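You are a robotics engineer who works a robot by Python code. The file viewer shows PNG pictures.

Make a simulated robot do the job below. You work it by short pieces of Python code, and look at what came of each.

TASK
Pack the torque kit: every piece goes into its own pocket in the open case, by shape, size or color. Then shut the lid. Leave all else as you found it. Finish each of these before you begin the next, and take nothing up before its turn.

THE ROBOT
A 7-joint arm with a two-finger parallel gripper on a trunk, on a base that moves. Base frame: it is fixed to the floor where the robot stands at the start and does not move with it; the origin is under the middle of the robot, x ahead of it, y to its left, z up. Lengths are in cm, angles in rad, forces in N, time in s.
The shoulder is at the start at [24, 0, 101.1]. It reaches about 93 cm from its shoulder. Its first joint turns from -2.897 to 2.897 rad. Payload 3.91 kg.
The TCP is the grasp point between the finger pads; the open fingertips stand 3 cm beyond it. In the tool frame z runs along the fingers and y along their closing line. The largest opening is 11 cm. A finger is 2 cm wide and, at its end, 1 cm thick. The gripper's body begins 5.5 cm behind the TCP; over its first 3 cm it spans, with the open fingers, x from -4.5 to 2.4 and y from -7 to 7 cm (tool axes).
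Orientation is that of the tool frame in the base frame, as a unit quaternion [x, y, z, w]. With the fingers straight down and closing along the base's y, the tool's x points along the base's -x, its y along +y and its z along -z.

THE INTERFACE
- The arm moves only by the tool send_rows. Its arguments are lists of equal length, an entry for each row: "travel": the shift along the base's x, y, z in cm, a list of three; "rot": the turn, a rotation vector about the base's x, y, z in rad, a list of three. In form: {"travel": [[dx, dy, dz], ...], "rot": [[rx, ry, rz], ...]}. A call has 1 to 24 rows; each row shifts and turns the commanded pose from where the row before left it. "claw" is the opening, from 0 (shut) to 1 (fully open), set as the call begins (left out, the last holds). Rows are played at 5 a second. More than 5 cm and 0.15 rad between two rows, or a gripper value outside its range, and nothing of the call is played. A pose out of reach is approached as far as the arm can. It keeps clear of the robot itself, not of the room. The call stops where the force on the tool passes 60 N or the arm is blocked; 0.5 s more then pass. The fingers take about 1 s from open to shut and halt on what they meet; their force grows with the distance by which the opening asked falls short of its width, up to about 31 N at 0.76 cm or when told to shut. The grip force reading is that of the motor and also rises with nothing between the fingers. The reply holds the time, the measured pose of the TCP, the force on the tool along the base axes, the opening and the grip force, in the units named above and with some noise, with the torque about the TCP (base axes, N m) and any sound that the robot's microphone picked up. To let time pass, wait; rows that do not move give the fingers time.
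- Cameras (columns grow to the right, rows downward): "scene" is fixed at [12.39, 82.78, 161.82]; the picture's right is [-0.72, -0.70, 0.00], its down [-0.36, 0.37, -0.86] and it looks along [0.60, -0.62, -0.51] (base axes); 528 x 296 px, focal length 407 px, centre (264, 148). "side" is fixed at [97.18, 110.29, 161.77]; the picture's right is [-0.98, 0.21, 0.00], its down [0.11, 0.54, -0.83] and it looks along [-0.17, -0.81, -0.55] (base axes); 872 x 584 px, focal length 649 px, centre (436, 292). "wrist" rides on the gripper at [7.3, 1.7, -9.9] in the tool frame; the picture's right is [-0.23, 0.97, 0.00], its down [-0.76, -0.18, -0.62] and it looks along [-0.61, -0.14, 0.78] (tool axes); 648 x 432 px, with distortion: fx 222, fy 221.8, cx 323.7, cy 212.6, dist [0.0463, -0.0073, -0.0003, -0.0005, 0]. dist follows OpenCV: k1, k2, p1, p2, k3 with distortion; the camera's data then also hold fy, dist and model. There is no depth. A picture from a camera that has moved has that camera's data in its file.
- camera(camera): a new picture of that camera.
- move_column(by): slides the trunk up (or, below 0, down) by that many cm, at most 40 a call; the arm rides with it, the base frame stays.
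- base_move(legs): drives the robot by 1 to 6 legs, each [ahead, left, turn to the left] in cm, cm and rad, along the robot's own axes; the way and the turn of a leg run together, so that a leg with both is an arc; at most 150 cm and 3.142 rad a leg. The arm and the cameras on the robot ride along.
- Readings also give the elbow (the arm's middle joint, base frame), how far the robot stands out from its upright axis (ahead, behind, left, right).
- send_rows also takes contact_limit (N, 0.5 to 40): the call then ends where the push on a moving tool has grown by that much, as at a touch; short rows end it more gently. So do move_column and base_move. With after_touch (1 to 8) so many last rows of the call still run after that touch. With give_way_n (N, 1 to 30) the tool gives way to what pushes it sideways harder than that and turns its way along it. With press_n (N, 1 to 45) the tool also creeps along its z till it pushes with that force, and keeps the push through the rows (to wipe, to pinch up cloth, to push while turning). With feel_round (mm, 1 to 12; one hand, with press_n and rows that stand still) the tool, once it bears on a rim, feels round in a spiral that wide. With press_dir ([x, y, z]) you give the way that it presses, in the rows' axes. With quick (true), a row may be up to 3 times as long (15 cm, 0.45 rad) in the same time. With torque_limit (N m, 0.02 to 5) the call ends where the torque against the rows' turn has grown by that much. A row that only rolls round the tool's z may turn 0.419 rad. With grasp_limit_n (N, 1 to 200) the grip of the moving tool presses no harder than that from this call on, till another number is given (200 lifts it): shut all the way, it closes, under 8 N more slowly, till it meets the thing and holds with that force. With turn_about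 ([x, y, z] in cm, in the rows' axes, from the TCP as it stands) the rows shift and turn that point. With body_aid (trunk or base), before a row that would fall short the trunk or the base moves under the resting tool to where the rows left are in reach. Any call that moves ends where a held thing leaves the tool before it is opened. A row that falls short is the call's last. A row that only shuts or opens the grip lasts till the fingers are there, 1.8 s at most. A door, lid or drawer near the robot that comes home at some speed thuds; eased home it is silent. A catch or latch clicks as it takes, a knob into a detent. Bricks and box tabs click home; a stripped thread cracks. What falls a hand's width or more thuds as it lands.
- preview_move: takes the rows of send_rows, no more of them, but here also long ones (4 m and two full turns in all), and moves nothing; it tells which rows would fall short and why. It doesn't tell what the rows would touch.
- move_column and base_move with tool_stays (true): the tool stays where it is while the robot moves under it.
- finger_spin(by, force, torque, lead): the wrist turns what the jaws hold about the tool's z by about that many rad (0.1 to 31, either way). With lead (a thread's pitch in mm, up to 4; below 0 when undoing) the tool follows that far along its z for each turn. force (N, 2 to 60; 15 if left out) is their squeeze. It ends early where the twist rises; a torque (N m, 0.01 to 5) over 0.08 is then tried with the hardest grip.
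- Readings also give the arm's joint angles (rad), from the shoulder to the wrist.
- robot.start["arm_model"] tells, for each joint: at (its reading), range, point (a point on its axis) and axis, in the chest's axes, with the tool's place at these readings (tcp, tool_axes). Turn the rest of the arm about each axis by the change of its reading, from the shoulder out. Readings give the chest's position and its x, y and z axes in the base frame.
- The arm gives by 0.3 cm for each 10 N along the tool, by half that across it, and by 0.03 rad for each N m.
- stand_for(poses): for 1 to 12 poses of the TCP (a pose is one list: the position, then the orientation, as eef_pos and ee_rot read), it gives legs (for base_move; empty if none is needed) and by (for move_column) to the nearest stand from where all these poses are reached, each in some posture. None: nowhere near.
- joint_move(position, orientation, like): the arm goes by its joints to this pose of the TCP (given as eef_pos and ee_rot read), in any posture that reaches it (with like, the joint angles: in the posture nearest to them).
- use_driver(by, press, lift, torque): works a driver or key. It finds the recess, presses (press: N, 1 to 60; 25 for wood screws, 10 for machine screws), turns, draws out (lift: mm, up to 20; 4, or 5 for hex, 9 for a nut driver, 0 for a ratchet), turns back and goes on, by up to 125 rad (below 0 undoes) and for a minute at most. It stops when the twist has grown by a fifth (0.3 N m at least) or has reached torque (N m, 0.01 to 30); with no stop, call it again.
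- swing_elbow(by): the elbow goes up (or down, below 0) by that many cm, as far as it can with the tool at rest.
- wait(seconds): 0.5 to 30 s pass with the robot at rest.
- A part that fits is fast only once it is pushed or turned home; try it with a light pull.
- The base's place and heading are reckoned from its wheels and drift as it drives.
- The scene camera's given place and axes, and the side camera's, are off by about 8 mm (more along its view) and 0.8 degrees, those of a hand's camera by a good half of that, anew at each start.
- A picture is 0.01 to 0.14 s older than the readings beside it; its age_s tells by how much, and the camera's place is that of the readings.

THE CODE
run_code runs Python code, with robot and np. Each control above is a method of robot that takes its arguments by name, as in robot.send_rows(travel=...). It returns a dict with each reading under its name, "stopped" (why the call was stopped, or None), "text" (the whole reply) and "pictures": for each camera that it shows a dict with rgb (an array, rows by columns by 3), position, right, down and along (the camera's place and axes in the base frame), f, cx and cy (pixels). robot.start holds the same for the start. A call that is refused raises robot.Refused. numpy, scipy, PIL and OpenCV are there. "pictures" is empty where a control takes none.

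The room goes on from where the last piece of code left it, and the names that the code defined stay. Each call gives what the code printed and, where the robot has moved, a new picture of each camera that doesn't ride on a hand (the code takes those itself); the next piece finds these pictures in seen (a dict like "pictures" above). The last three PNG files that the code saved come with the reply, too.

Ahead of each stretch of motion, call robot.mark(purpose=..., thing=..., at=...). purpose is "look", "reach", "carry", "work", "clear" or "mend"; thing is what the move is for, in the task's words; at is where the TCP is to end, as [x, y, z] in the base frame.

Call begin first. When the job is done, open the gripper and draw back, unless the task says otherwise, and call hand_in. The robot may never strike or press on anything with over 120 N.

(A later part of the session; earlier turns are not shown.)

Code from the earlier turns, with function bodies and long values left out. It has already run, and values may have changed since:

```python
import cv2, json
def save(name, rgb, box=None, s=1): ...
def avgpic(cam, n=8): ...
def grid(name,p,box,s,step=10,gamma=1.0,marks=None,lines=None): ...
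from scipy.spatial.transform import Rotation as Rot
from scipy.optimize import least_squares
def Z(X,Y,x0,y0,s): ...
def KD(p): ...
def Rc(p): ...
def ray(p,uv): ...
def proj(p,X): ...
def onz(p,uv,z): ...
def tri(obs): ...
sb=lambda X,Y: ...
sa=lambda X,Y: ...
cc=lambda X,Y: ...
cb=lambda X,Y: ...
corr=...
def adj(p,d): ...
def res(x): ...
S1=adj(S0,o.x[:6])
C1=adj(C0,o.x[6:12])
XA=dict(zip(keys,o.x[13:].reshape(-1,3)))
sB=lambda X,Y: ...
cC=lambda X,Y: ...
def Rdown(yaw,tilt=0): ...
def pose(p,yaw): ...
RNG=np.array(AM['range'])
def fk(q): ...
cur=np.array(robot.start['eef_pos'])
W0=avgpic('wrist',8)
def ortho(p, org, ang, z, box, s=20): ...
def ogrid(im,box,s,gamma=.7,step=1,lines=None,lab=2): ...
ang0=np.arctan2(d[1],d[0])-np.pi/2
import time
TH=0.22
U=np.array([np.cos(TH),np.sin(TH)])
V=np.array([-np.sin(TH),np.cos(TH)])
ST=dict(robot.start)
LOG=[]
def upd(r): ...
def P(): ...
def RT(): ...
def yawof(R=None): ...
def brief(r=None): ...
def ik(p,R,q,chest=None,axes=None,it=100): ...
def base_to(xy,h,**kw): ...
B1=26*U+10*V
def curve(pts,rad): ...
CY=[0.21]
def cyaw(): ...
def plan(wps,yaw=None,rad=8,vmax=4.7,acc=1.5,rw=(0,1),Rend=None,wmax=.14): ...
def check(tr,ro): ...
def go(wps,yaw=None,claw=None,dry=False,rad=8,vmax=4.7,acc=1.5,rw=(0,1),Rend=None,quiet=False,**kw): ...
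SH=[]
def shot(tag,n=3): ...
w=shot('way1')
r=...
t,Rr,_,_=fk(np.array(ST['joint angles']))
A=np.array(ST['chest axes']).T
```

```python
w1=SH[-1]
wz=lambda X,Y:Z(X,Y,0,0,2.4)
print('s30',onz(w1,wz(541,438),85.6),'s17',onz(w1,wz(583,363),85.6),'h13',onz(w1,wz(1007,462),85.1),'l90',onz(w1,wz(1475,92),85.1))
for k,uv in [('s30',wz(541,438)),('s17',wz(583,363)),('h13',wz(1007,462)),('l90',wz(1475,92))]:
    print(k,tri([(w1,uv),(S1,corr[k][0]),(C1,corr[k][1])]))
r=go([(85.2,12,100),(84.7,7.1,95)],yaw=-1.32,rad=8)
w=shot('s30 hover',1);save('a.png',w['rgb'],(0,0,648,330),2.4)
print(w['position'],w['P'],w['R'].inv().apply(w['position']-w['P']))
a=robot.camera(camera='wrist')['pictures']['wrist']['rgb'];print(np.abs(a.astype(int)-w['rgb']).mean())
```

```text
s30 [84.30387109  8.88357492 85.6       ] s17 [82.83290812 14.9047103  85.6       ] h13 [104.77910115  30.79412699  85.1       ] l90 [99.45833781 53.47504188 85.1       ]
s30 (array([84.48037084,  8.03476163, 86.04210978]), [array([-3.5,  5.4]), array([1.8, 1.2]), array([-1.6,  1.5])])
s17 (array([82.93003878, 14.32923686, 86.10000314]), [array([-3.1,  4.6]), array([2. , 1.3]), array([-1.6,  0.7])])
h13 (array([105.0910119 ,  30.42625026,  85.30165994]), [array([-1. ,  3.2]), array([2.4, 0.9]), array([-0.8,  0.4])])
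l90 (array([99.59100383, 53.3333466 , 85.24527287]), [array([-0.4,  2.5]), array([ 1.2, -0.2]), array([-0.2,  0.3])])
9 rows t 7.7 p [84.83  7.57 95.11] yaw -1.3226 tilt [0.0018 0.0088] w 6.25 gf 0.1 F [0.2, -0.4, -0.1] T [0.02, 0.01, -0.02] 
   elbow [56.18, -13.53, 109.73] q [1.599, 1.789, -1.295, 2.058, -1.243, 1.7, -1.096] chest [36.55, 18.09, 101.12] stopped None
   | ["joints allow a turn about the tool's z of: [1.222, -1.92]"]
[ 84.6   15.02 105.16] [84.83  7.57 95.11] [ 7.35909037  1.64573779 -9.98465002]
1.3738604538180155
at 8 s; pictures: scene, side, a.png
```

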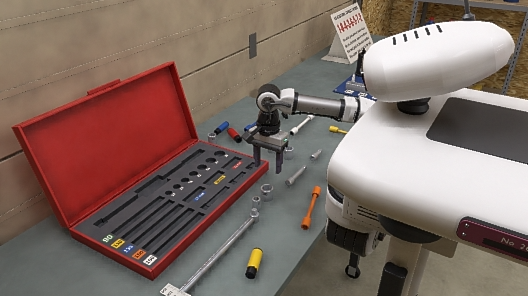

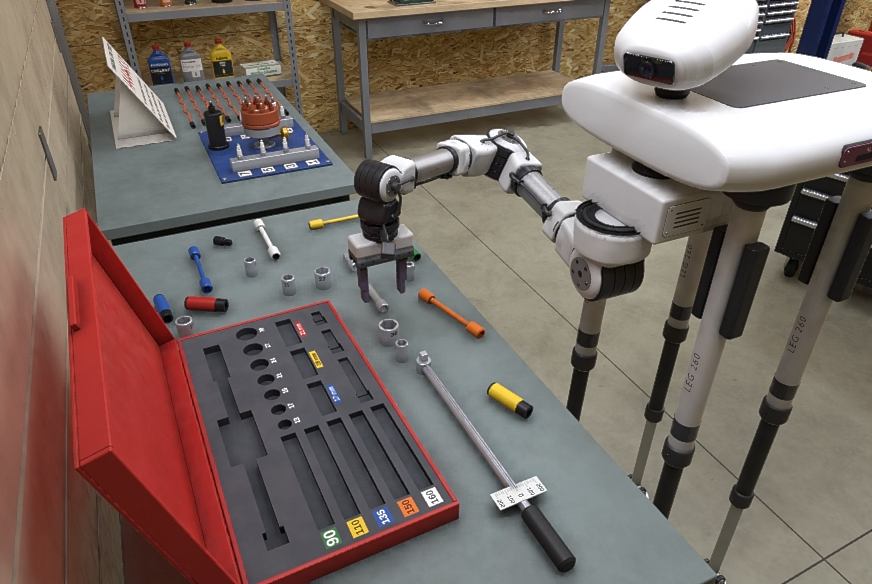

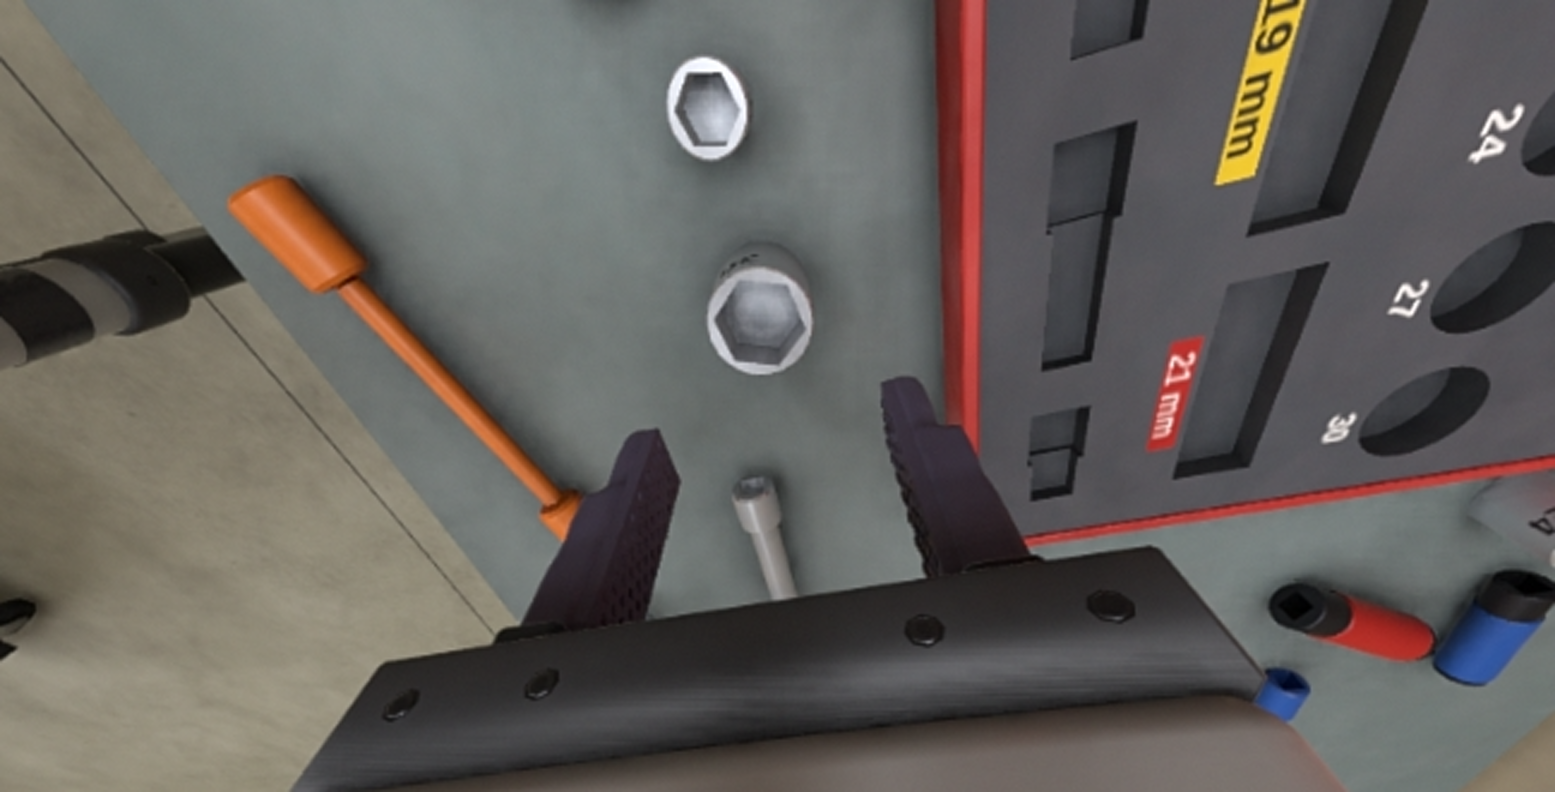

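```python
SH[-1]['rgb']=avgpic('wrist',5)['rgb']
from scipy.ndimage import map_coordinates, gaussian_filter
# case model: name -> [kind, params]; rect: a0,a1,b0,b1
CM={}
for n,a in zip(['green','yellow','blue','orange','white'],[18.48,14.62,10.78,6.94,3.1]):
    CM['st_'+n]=['r',[a-1.2,a+1.2,34.0,53.48]];CM['L_'+n]=['l',[a-1.17,a+1.17,53.95,56.95]]
for n,b,d in zip([13,17,19,21,24,27,30],[31.52,27.64,23.52,19.12,14.48,9.44,4.04],[2.25,2.5,2.7,2.95,3.3,3.65,4.0]): CM['h%d'%n]=['c',[18.28,b,d/2]]
CM['Wblue']=['r',[9.6,12.2,23.64,32.48]];CM['Wyellow']=['r',[9.44,12.28,13.24,22.04]];CM['Wred']=['r',[9.32,12.36,2.8,11.64]]
CM['LWb']=['l',[7.96,9.28,25.48,30.64]];CM['LWy']=['l',[7.8,9.16,14.88,20.4]];CM['LWr']=['l',[7.68,9.0,4.44,10.0]]
for n,b0,b1,b2 in [('extL',19.6,29.92,32.48),('extS',9.8,14.96,17.6),('adapter',2.96,5.08,7.68)]:
    CM[n+'_h']=['r',[2.96,5.24,b1,b2],[0,1,3]];CM[n+'_s']=['r',[3.14,5.04,b0,b1],[0,1,2]]
CM['wr_head']=['r',[23.76,26.76,50.6,53.56],[0,1,3]];CM['wr_b1']=['r',[24.28,26.2,36.72,50.6],[0,1]];CM['wr_rel']=['r',[22.4,28.08,25.6,36.72],[0,1]]
CM['wr_b2']=['r',[24.28,26.2,15.48,25.6],[0,1]];CM['wr_han']=['r',[23.74,26.76,4.92,15.48],[0,1,2]]
NAMES=list(CM);IDX={};PV=[]
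for n in NAMES: IDX[n]=len(PV);PV+=CM[n][1]
PV0=np.array(PV);PV=PV0.copy()
# samples linear in params: ab = Sa@PV, Sb@PV ; outward normal
SA=[];SB=[];SN=[];SK=[];SNAME=[]
for n in NAMES:
    k,p=CM[n][:2];i=IDX[n]
    def add(ca,cb,nn):
        a=np.zeros(len(PV));b=a.copy()
        for j,v in ca:a[i+j]+=v
        for j,v in cb:b[i+j]+=v
        SA.append(a);SB.append(b);SN.append(nn);SK.append(k);SNAME.append(n)
    if k=='c':
        for t in np.linspace(0,2*np.pi,20,endpoint=False): add([(0,1),(2,np.cos(t))],[(1,1),(2,np.sin(t))],(np.cos(t),np.sin(t)))
    else:
        for s in (CM[n][2] if len(CM[n])>2 else range(4)):
            L=p[3]-p[2] if s<2 else p[1]-p[0];m=max(3,int(L/(.9 if s<2 else .4)))
            for t in np.linspace(.35/L,1-.35/L,m):
                if s<2:add([(s,1)],[(2,1-t),(3,t)],(2*s-1,0))
                else:add([(0,1-t),(1,t)],[(s,1)],(0,2*s-5))
SA=np.array(SA);SB=np.array(SB);SN=np.array(SN,float);SK=np.array(SK);SNAME=np.array(SNAME)
def c2w(cp,ab,dz=0):
    ab=np.array(ab,float);c,s=np.cos(cp[3]),np.sin(cp[3])
    return np.stack([cp[0]+ab[...,0]*c-ab[...,1]*s,cp[1]+ab[...,0]*s+ab[...,1]*c,cp[2]+dz+0*ab[...,0]],-1)
def w2c(cp,X):
    d=np.array(X,float)[...,:2]-cp[:2];c,s=np.cos(cp[3]),np.sin(cp[3]);return np.stack([d[...,0]*c+d[...,1]*s,-d[...,0]*s+d[...,1]*c],-1)
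# nominal mount from the start picture
Rt0=Rot.from_quat([0,1,0,0]).as_matrix()
ms=[(p['R'].inv().apply(p['position']-p['P']),Rc(p)@p['R'].as_matrix()) for p in SH]+[(Rt0.T@(W0['position']-cur),Rc(W0)@Rt0)]
MP=np.mean([m[0] for m in ms],0);MR=Rot.from_matrix([m[1] for m in ms]).mean().as_matrix();print(MP,MR.round(4))
def tool(p):
    R=MR.T@Rc(p);R=R.T;return np.array(p['position'])-R@MP,R
def cal(p,d=None):
    d=HE if d is None else d;t,R=tool(p);q=dict(p)
    q['position']=np.array(p['position'])+R@d[:3];q['right'],q['down'],q['along']=Rc(p)@Rot.from_rotvec(R@d[3:6]).as_matrix().T
    q['t'],q['Rm']=t,R;return q
HE=np.zeros(6)
TC=dict(position=MP,right=MR[0],down=MR[1],along=MR[2],**{k:W0[k] for k in('f','fy','cx','cy','dist')})
def gmask(p,extra=None):
    m=np.zeros((432,648),np.uint8)
    cv2.fillPoly(m,[np.array([(110,335),(155,270),(203,258),(485,222),(532,280),(640,432),(40,432)],np.int32)],1)
    tc=cal(TC)
    for s in(-1,1):
        h=p['w']/2
        pts=[(x,s*(h+y),z) for x in(-1.2,1.2) for y,z in[(-.3,3.2),(1.2,3.2),(2.3,1),(2.6,-5),(-.3,-5)]]
        cv2.fillConvexPoly(m,cv2.convexHull(proj(tc,np.array(pts)).astype(np.int32)),1)
    return m
def edges(img,uv,nr,rng,pol,thr=2.5,tl=1.5,prior=None):
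    # returns offsets along nr, strength. pol: +1 brighter outward, 0 any colour step
    im=img.astype(np.float32);s=np.arange(-rng-1.5,rng+1.51,.25);tg=np.c_[-nr[:,1],nr[:,0]];prof=0
    for t in(-tl,-tl/2,0,tl/2,tl):
        q=uv[:,None,:]+nr[:,None,:]*s[None,:,None]+tg[:,None,:]*t
        prof=prof+cv2.remap(im,q[...,0].astype(np.float32),q[...,1].astype(np.float32),cv2.INTER_CUBIC,borderMode=cv2.BORDER_REPLICATE)/5
    g=(prof[:,6:]-prof[:,:-6])/1.5;sc=s[3:-3]
    G=np.where((np.asarray(pol)!=0)[:,None],g.mean(2)*np.asarray(pol)[:,None],np.linalg.norm(g,axis=2)/1.73)
    pk=(G[:,1:-1]>=G[:,:-2])&(G[:,1:-1]>G[:,2:])&(G[:,1:-1]>thr)
    sco=np.where(pk,np.minimum(G[:,1:-1],14)*np.exp(-.5*(sc[1:-1]/(prior or rng*.7))**2),0);j=sco.argmax(1)+1;i=np.arange(len(uv))
    a,b,c=G[i,j-1],G[i,j],G[i,j+1];off=sc[j]+.25*np.clip(.5*(a-c)/np.minimum(a-2*b+c,-1e-6),-1,1)
    return off,np.where(sco.max(1)>0,b,0)
def case_meas(q,cp,rng,pv=None,skip=(),mask=None):
    pv=PV if pv is None else pv;ab=np.c_[SA@pv,SB@pv];X=c2w(cp,ab);c=(X-q['position'])@Rc(q).T
    uv=proj(q,X);T=proj(q,c2w(cp,ab+.05*np.c_[-SN[:,1],SN[:,0]]))-uv;O=proj(q,c2w(cp,ab+.05*SN))-uv
    nr=np.c_[T[:,1],-T[:,0]];nr/=np.linalg.norm(nr,axis=1)[:,None];nr*=np.sign((nr*O).sum(1))[:,None]
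    H,W=q['rgb'].shape[:2]
    ok=(c[:,2]>1)&(np.hypot(c[:,0],c[:,1])<1.75*c[:,2])&(uv[:,0]>4)&(uv[:,0]<W-5)&(uv[:,1]>4)&(uv[:,1]<H-5)&~np.isin(SNAME,list(skip))
    I=np.where(ok)[0]
    if mask is not None:I=I[mask[uv[I,1].astype(int),uv[I,0].astype(int)]==0]
    off,st=edges(q['rgb'],uv[I],nr[I],rng,(SK[I]!='l')*1.)
    g=st>0;I=I[g];return I,uv[I]+nr[I]*off[g,None],nr[I],np.clip(st[g]/10,.25,1)
def case_lines(cp=None):
    Ls=[]
    for n in NAMES:
        i=IDX[n];p=PV[i:i+4]
        if CM[n][0]=='c':t=np.linspace(0,2*np.pi,40);Ls.append(np.c_[p[0]+p[2]*np.cos(t),p[1]+p[2]*np.sin(t)])
        else:Ls.append(np.array([(p[0],p[2]),(p[0],p[3]),(p[1],p[3]),(p[1],p[2]),(p[0],p[2])]))
    return Ls
# first guess from hand-picked points
w1,w2=SH
pts1=[(wz(1007,462),(18.28,31.52)),(wz(1475,92),(18.48,55.45)),(wz(770,521),(8.48,17.64)),(wz(881,303),(4.3,34.0)),(wz(1052,446),(19.68,34)),(wz(1481,255),(26.76,53.56)),(wz(739,479),(5.04,19.6))]
pts2=[(wz(1424,411),(18.28,4.04)),(wz(1174,394),(8.34,7.22)),(wz(1247,236),(9.44,13.24)),(wz(1329,262),(12.36,11.64)),(wz(1070,59),(3.14,19.6)),(wz(1137,121),(5.24,17.6)),(wz(1031,501),(3.14,2.96))]
def res(x):
    r=[x[4:7]/.4,x[7:10]/.006]
    for w,ps in((w1,pts1),(w2,pts2)):
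        r.append((proj(cal(w,x[4:]),c2w(x[:4],[p[1] for p in ps]))-[p[0] for p in ps]).ravel()/.5)
    return np.concatenate(r)
o=least_squares(res,np.r_[95.6,-5.1,85.1,.251,np.zeros(6)]);print(o.x.round(4),np.abs(o.fun[6:]).max()*.5)
CP=o.x[:4].copy();HE=o.x[4:].copy()
CPS=np.r_[XA['cFR'][:2],85.1,ang0]
for nm,w in(('a.png',w1),('b.png',w2)):
    q=cal(w);I,m,nr,wt=case_meas(q,CP,3,mask=gmask(w));print(len(I));grid(nm,q,(250,0,648,270),3.8,step=0,marks=m)
```

```text
[ 7.32390356  1.69849677 -9.97270881] [[-2.281e-01  9.736e-01 -7.000e-04]
 [-7.610e-01 -1.788e-01 -6.236e-01]
 [-6.073e-01 -1.417e-01  7.817e-01]]
[ 9.55130e+01 -4.02930e+00  8.40142e+01  2.46700e-01 -8.27000e-02
  6.89900e-01 -4.90000e-03  1.18000e-02  4.90000e-03  1.00000e-03] 2.6040892701550433
458
164
at 8 s; pictures: a.png, b.png
```

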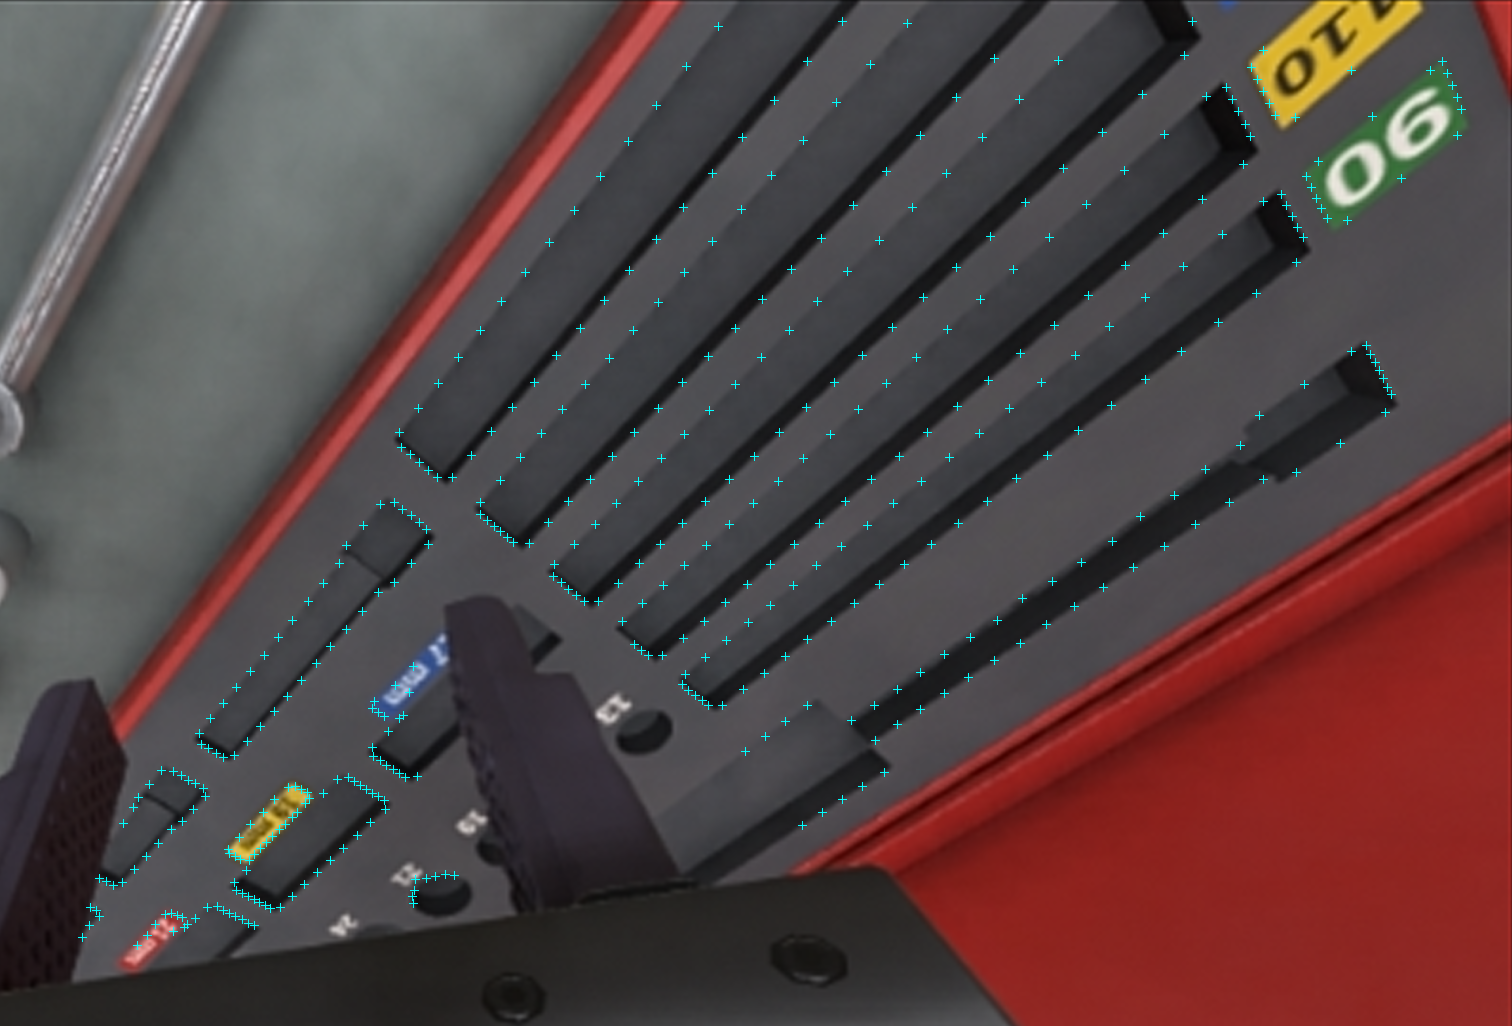

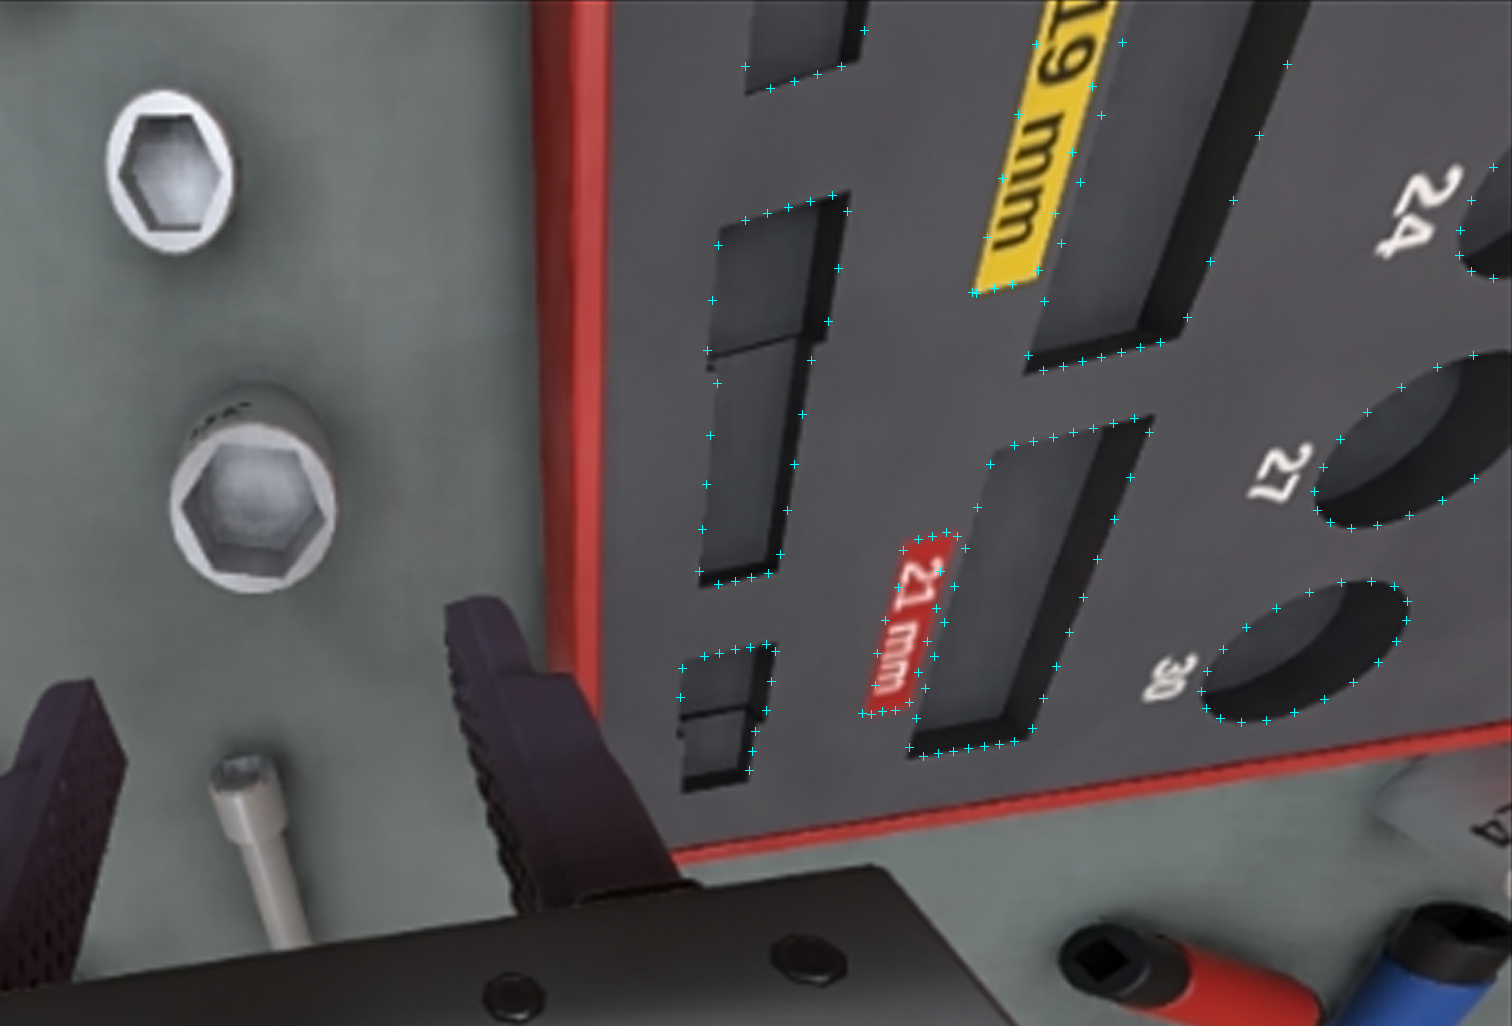

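```python
from scipy.sparse import lil_matrix
FOBS=[((1,-1),11.0,Z(742,135,160,170,9)),((-1,-1),11.0,Z(843,318,160,170,9)),((1,1),11.0,Z(119,141,390,135,8)),((-1,1),11.0,Z(120,358,390,135,8)),
      ((1,-1),6.23,Z(92,679,250,0,3.8)),((-1,-1),6.23,Z(128,760,250,0,3.8)),((1,1),6.23,Z(446,607,250,0,3.8))]
FP=np.array([.95,2.97,0.]);DS=np.zeros(6)
isb=np.zeros(len(PV),bool)
for n in NAMES:
    i=IDX[n]
    if CM[n][0]=='c':isb[i+1]=True
    else:isb[i+2:i+4]=True
SC=np.array([1.,1.]);DP=np.zeros(len(PV))
def BA(shots,stand=None,rngs=(3,2,1.5),fw=.6,verbose=True,zprior=None):
    global HE,PV,SC,DP,DS,FP,CP
    nP=len(PV);ns=len(shots);pe=np.array([s.get('pe',np.zeros(6)) for s in shots])
    stands=sorted(set(s.get('stand',1) for s in shots))
    x=np.r_[HE,FP,SC,DS,DP,pe.ravel(),np.ravel([CPs[k][[0,1,3]] for k in stands]),CPs[stands[0]][2]]
    def un(x):
        he,fp,sc,ds=x[:6],x[6:9],x[9:11],x[11:17];dp=x[17:17+nP];pe=x[17+nP:17+nP+6*ns].reshape(-1,6);c=x[17+nP+6*ns:-1].reshape(-1,3)
        return he,fp,sc,ds,dp,pe,{k:np.array([c[j,0],c[j,1],x[-1],c[j,2]]) for j,k in enumerate(stands)},(PV0+dp)*np.where(isb,sc[1],sc[0])
    for rng in rngs:
        he,fp,sc,ds,dp,pe,cps,pv=un(x)
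        ME=[case_meas(adj(cal(s,he),pe[j]),cps[s.get('stand',1)],rng,pv,skip=s.get('skip',()),mask=s.get('mask',gmask(s))) for j,s in enumerate(shots)]
        MS=case_meas(adj(S1,ds),CPS,min(rng,1.5),pv)
        def res(x):
            he,fp,sc,ds,dp,pe,cps,pv=un(x);ab=np.c_[SA@pv,SB@pv];r=[]
            for j,s in enumerate(shots):
                I,m,nr,wt=ME[j];e=((proj(adj(cal(s,he),pe[j]),c2w(cps[s.get('stand',1)],ab[I]))-m)*nr).sum(1)*wt/.3;r.append(e)
            I,m,nr,wt=MS;r.append(((proj(adj(S1,ds),c2w(CPS,ab[I]))-m)*nr).sum(1)*wt/.5)
            r=[np.sign(e)*np.sqrt(2*np.log1p(e*e/2)) for e in r]
            tc=cal(TC,he)
            r.append((proj(tc,[(s[0]*fp[0],s[1]*(w/2+fp[2]),fp[1]) for s,w,_ in FOBS])-[o[2] for o in FOBS]).ravel()/fw)
            r+=[he[:3]/.35,he[3:]/.006,(fp-[.95,2.97,0])/.05,(sc-1)/.02,[(sc[0]-sc[1])/.004],ds[:3]/2,ds[3:]/.02,dp/.05,(pe/[.03,.03,.03,.001,.001,.001]).ravel()]
            if zprior:r.append([(x[-1]-zprior[0])/zprior[1]])
            return np.concatenate(r)
        o=least_squares(res,x,x_scale='jac',max_nfev=12);x=o.x
    HE,FP,SC,DS,DP,pe,cps,PV=un(x);CPs.update(cps)
    for j,s in enumerate(shots):s['pe']=pe[j]
    sd=np.sqrt(np.diag(np.linalg.inv(o.jac.T@o.jac)))
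    if verbose:
        print('HE',HE.round(4),'sd',sd[:6].round(4));print('FP',FP.round(3),'SC',SC.round(4),'CP',{k:v.round(4) for k,v in cps.items()},sd[-4:].round(4));print('pe',pe.round(4))
        k=0
        for j in range(ns):n=len(ME[j][0]);print(shots[j]['tag'],n,'rms',np.sqrt(np.mean(o.fun[k:k+n]**2)).round(2),end='; ');k+=n
        k+=len(MS[0]);print('\nfinger res',(o.fun[k:k+2*len(FOBS)]*fw).round(1))
CPs={1:CP.copy()}
t=time.time();BA(SH);print(time.time()-t)
for k,uv1,uv2 in [('s30',wz(541,438),Z(253,507,250,0,3.8)),('s17',wz(583,363),Z(170,172,250,0,3.8))]:
    print(k,tri([(cal(w1),uv1),(cal(w2),uv2)]))
```

```text
HE [ 0.4586  0.2858 -0.5181  0.0075 -0.0016 -0.0054] sd [0.0612 0.0311 0.1035 0.0013 0.0014 0.0025]
FP [0.957 2.981 0.067] SC [0.9867 0.9819] CP {1: array([94.8488, -3.3098, 85.2175,  0.2492])} [0.0638 0.12   0.0025 0.151 ]
pe [[-0.0289  0.0128 -0.0229 -0.0001  0.0007  0.0009]
 [ 0.0289 -0.0128  0.0229 -0.0002 -0.001  -0.0013]]
way1 457 rms 0.52; s30 hover 164 rms 0.56; 
finger res [-0.   0.3  0.2  1.1 -0.  -0.5 -0.2 -1.6  0.2  0.2  0.1  0.8 -0.7  0.3]
7.788161039352417
s30 (array([84.1672971 ,  8.75830866, 85.77527103]), [array([0.1, 0. ]), array([-0.1,  0. ])])
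s17 (array([82.62550681, 14.80950608, 85.63559352]), [array([-0.1, -0. ]), array([ 0.2, -0.1])])
at 8 s; pictures: none, as the robot has not moved
```

```python
YAW0=CPs[1][3]-np.pi/2
# commanded pose, kept by summing the rows
Pb=np.array(LOG[1]['eef_pos']);Rb=Rot.from_quat(LOG[1]['ee_rot'])
CMD={'p':np.array([86,27,105.])+np.array([84.7,7.1,95])-Pb,'R':Rdown(-1.32)*Rb.inv()*Rdown(-.45),'yaw':-1.32}
def plan(wps,yaw=None,rad=8,vmax=4.7,acc=1.5,rw=(0,1),Rend=None,wmax=.14):
    p0=CMD['p'];R0=CMD['R'];y0=CMD['yaw'];yaw=y0 if yaw is None else yaw
    C,s=curve([p0]+list(wps),rad);L=max(s[-1],1e-6)
    E0=Rdown(y0).inv()*R0; E1=Rot.identity() if Rend is None else Rdown(yaw).inv()*Rend
    dE=(E0.inv()*E1).as_rotvec()
    def at(u):
        p=np.array([np.interp(u*L,s,C[:,k]) for k in range(3)])
        g=np.clip((u-rw[0])/(rw[1]-rw[0]),0,1)
        return p,Rdown(y0+g*(yaw-y0))*E0*Rot.from_rotvec(dE*g)
    us=np.linspace(0,1,401);ang=np.hypot(yaw-y0,np.linalg.norm(dE))
    g=np.clip((us-rw[0])/(rw[1]-rw[0]),0,1)
    dm=np.maximum(np.diff(us)*L,np.diff(g)*ang*vmax/wmax);m=np.r_[0,np.cumsum(dm)];M=m[-1]
    for n in range(1,200):
        k=np.arange(n);v=np.minimum(vmax,acc*np.minimum(k+.7,n-k-.3))
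        if v.sum()>=M:break
    uu=np.interp(np.r_[0,np.cumsum(v)]/v.sum()*M,m,us);uu[-1]=1
    PR=[at(u) for u in uu]
    tr=[list(map(float,PR[i+1][0]-PR[i][0])) for i in range(n)]
    ro=[list(map(float,(PR[i+1][1]*PR[i][1].inv()).as_rotvec())) for i in range(n)]
    return tr,ro,yaw
def now():
    p=robot.camera(camera='wrist')['pictures']['wrist'];t,R=tool(p);return t,Rot.from_matrix(R)
def err(pr=True):
    t,R=now();e=t-CMD['p'];er=(R*CMD['R'].inv()).as_rotvec()
    if pr:print('   tool',t.round(2),'err',e.round(2),er.round(4))
    return e,er
def resync():
    t,R=now();CMD['p']=t;CMD['R']=R;y=yawof(R);CMD['yaw']=y+2*np.pi*np.round((CMD['yaw']-y)/(2*np.pi))
def rows(tr,ro,**kw):
    r=upd(robot.send_rows(travel=tr,rot=ro,**kw))
    for a,b in zip(tr,ro):CMD['p']=CMD['p']+a;CMD['R']=Rot.from_rotvec(b)*CMD['R']
    y=yawof(CMD['R']);CMD['yaw']=y+2*np.pi*np.round((CMD['yaw']+np.sum(ro,0)[2]-y)/(2*np.pi))
    if r['stopped']:resync()
    return r
def go(wps,yaw=None,claw=None,dry=False,rad=8,vmax=4.7,acc=1.5,rw=(0,1),Rend=None,quiet=False,hold=0,**kw):
    tr,ro,yaw=plan(wps,yaw,rad,vmax,acc,rw,Rend)
    t=check(tr,ro)
    if dry or 'every row' not in t:
        print(len(tr),'rows:',t)
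        if dry:return
        raise RuntimeError('out of reach')
    if claw is not None:kw['claw']=float(claw/11)
    tr+=[[0,0,0]]*hold;ro+=[[0,0,0]]*hold
    for i in range(0,len(tr),24):
        r=rows(tr[i:i+24],ro[i:i+24],**kw)
        if r['stopped']:break
    if not quiet or r['stopped']: print(len(tr),'rows',end=' ');brief(r);err()
    return r
def grip(w,**kw):
    r=rows([[0,0,0]],[[0,0,0]],claw=float(w/11),**kw);print('grip -> w',r['gripper_width'],'gf',r['gripper_force'],'F',r['force'],'T',r['ft_torque'],'t',r['time'],r['stopped']);return r
err()
r=go([(84.17,8.76,91),(84.17,8.76,87.3)],yaw=YAW0,rad=3,acc=1.0)
w=shot('s30 pre',3);q=cal(w)
c=onz(q,proj(q,[84.17,8.76,85.78]),85.78)
t=np.linspace(0,2*np.pi,50)
grid('a.png',q,(240,110,420,250),6,step=0,lines=[proj(q,np.c_[84.17+1.85*np.cos(t),8.76+1.85*np.sin(t),85.78+0*t])])
```

```text
tool [84.77  7.58 95.13] err [-0.03  0.13 -0.05] [ 0.0054  0.0019 -0.0015]
6 rows t 9.2 p [84.15  8.86 87.43] yaw -1.3214 tilt [0.0009 0.0044] w 6.25 gf 0.1 F [0.4, -0.2, -0.8] T [0.01, 0.0, -0.03] 
   elbow [56.18, -14.14, 106.06] q [1.6, 1.702, -1.449, 2.161, -1.391, 1.593, -1.038] chest [36.55, 18.09, 101.12] stopped None
   | ["joints allow a turn about the tool's z of: [2.793, -1.92]"]
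   tool [84.1   8.91 87.33] err [-0.07  0.15  0.03] [ 0.007  -0.0024  0.0014]
at 9 s; pictures: scene, side, a.png
```

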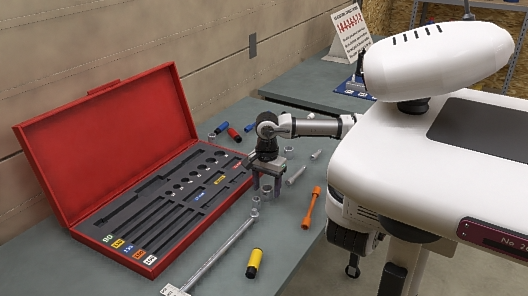

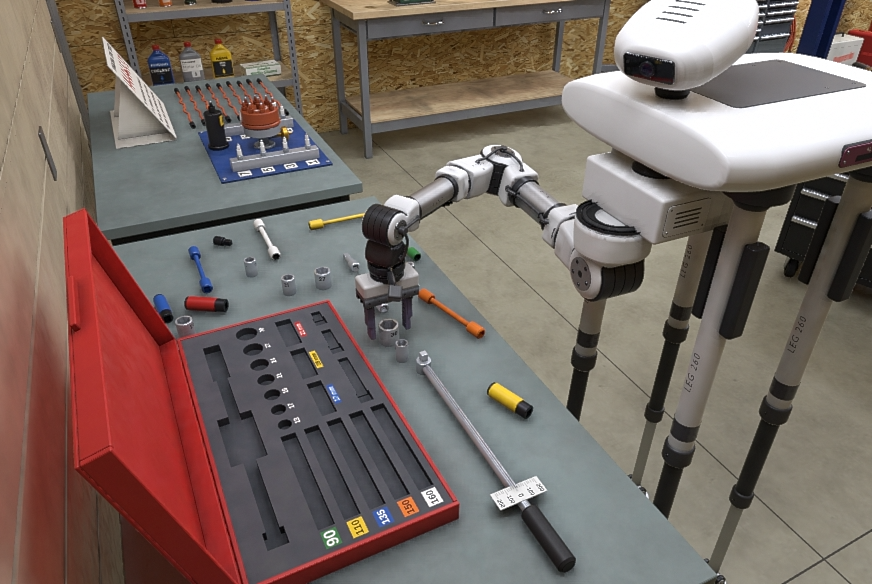

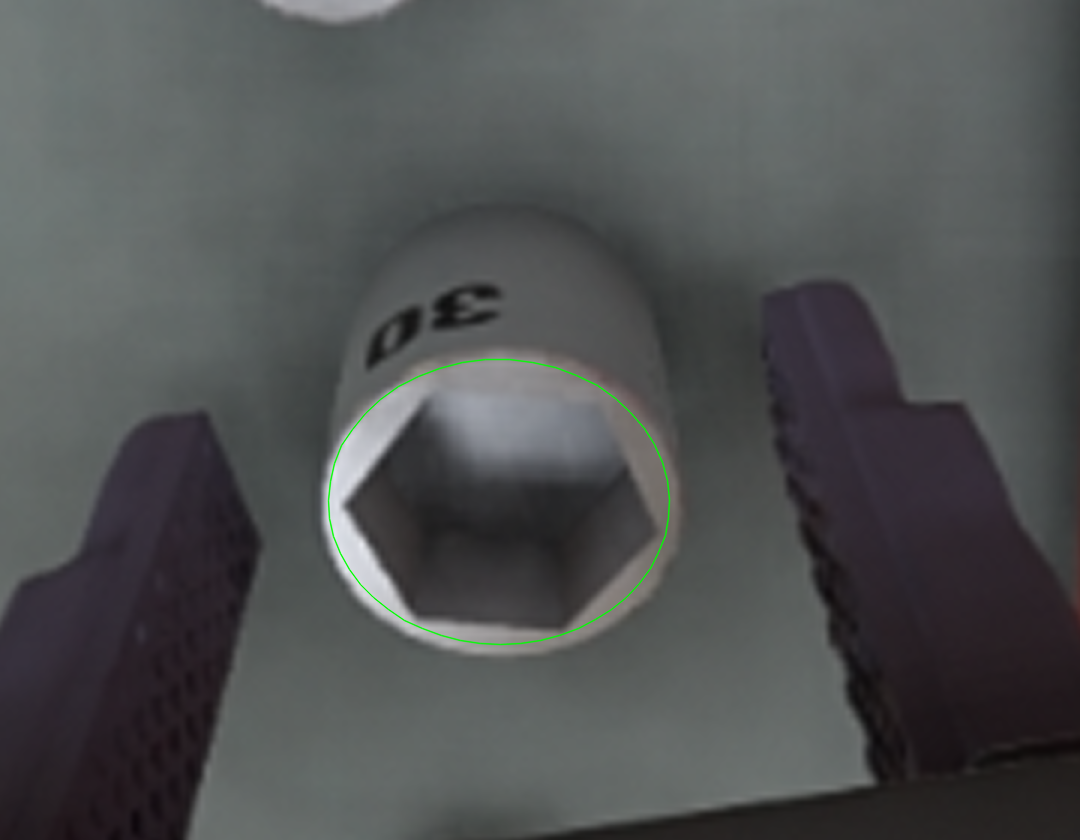

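```python
def pk(n):
    i=IDX[n];return PV[i:i+(3 if CM[n][0]=='c' else 4)]
for n in NAMES:
    if CM[n][0]!='l':
        p=pk(n);print(n,p.round(2),(2*p[2]).round(2) if len(p)==3 else (round(p[1]-p[0],2),round(p[3]-p[2],2)))
grip(0)
wg=shot('s30 gripped',3);err()
H=c2w(CPs[1],pk('h30')[:2]);print(H)
robot.mark(purpose='carry',thing='30 mm socket',at=[H[0],H[1],89.2])
p=CMD['p']
r=go([(p[0],p[1],95),(H[0],H[1],95),(H[0],H[1],91.9)],rad=[(3,8),(8,3)])
w=shot('s30 over hole',4);q=cal(w)
grid('a.png',q,(0,0,648,300),2.4,step=0,gamma=.7,lines=[proj(q,c2w(CPs[1],L)) for L in case_lines() if ((c2w(CPs[1],L)-q['position'])@q['along']).min()>5])
grid('b.png',q,(240,110,420,250),6,step=0,gamma=.7)
grid('c.png',wg,(240,110,420,250),6,step=0,gamma=.7)
```

```text
st_green [17.01 19.43 33.37 52.52] (np.float64(2.43), np.float64(19.15))
st_yellow [13.22 15.64 33.38 52.52] (np.float64(2.43), np.float64(19.14))
st_blue [ 9.43 11.85 33.37 52.52] (np.float64(2.42), np.float64(19.15))
st_orange [ 5.63  8.06 33.37 52.53] (np.float64(2.43), np.float64(19.16))
st_white [ 1.83  4.26 33.38 52.52] (np.float64(2.43), np.float64(19.15))
h13 [18.02 30.93  1.08] 2.16
h17 [18.04 27.13  1.21] 2.41
h19 [18.03 23.08  1.32] 2.65
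h21 [18.02 18.81  1.45] 2.9
h24 [18.   14.23  1.64] 3.28
h27 [18.02  9.33  1.82] 3.65
h30 [18.04  4.04  2.02] 4.05
Wblue [ 9.44 12.01 23.19 31.86] (np.float64(2.58), np.float64(8.67))
Wyellow [ 9.29 12.13 12.96 21.64] (np.float64(2.85), np.float64(8.68))
Wred [ 9.17 12.26  2.75 11.44] (np.float64(3.08), np.float64(8.69))
extL_h [ 2.88  5.19 29.38 31.86] (np.float64(2.31), np.float64(2.49))
extL_s [ 3.09  4.97 19.16 29.38] (np.float64(1.89), np.float64(10.22))
extS_h [ 2.85  5.19 14.69 17.25] (np.float64(2.34), np.float64(2.56))
extS_s [ 3.07  4.96  9.58 14.69] (np.float64(1.89), np.float64(5.11))
adapter_h [2.86 5.18 4.99 7.54] (np.float64(2.31), np.float64(2.55))
adapter_s [3.09 4.95 2.91 4.99] (np.float64(1.86), np.float64(2.08))
wr_head [23.43 26.39 49.68 52.61] (np.float64(2.96), np.float64(2.93))
wr_b1 [24.   25.85 36.05 49.68] (np.float64(1.84), np.float64(13.63))
wr_rel [22.12 27.7  25.14 36.05] (np.float64(5.58), np.float64(10.92))
wr_b2 [23.96 25.85 15.2  25.14] (np.float64(1.89), np.float64(9.94))
wr_han [23.42 26.4   4.87 15.2 ] (np.float64(2.98), np.float64(10.33))
grip -> w 3.93 gf 30.8 F [-0.3, -0.1, 0.5] T [0.01, 0.01, -0.02] t 10.2 None
   tool [84.26  8.78 87.23] err [ 0.09  0.02 -0.07] [0.0035 0.0051 0.0026]
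[111.33290398   5.05105325  85.21745842]
11 rows t 13.4 p [111.36   4.9   91.93] yaw -1.3214 tilt [-0.0047  0.0037] w 3.93 gf 31.3 F [0.0, 0.7, -2.8] T [-0.02, -0.02, 0.0] 
   elbow [75.81, 0.44, 107.03] q [0.901, 1.745, -1.546, 0.902, -1.445, 1.698, -1.599] chest [36.57, 18.09, 101.12] stopped None
   | ["joints allow a turn about the tool's z of: [4.538, -1.396]"]
   tool [111.34   4.92  91.82] err [ 0.01 -0.13 -0.08] [0.0039 0.0023 0.0018]
at 13 s; pictures: scene, side, a.png, b.png, c.png
```

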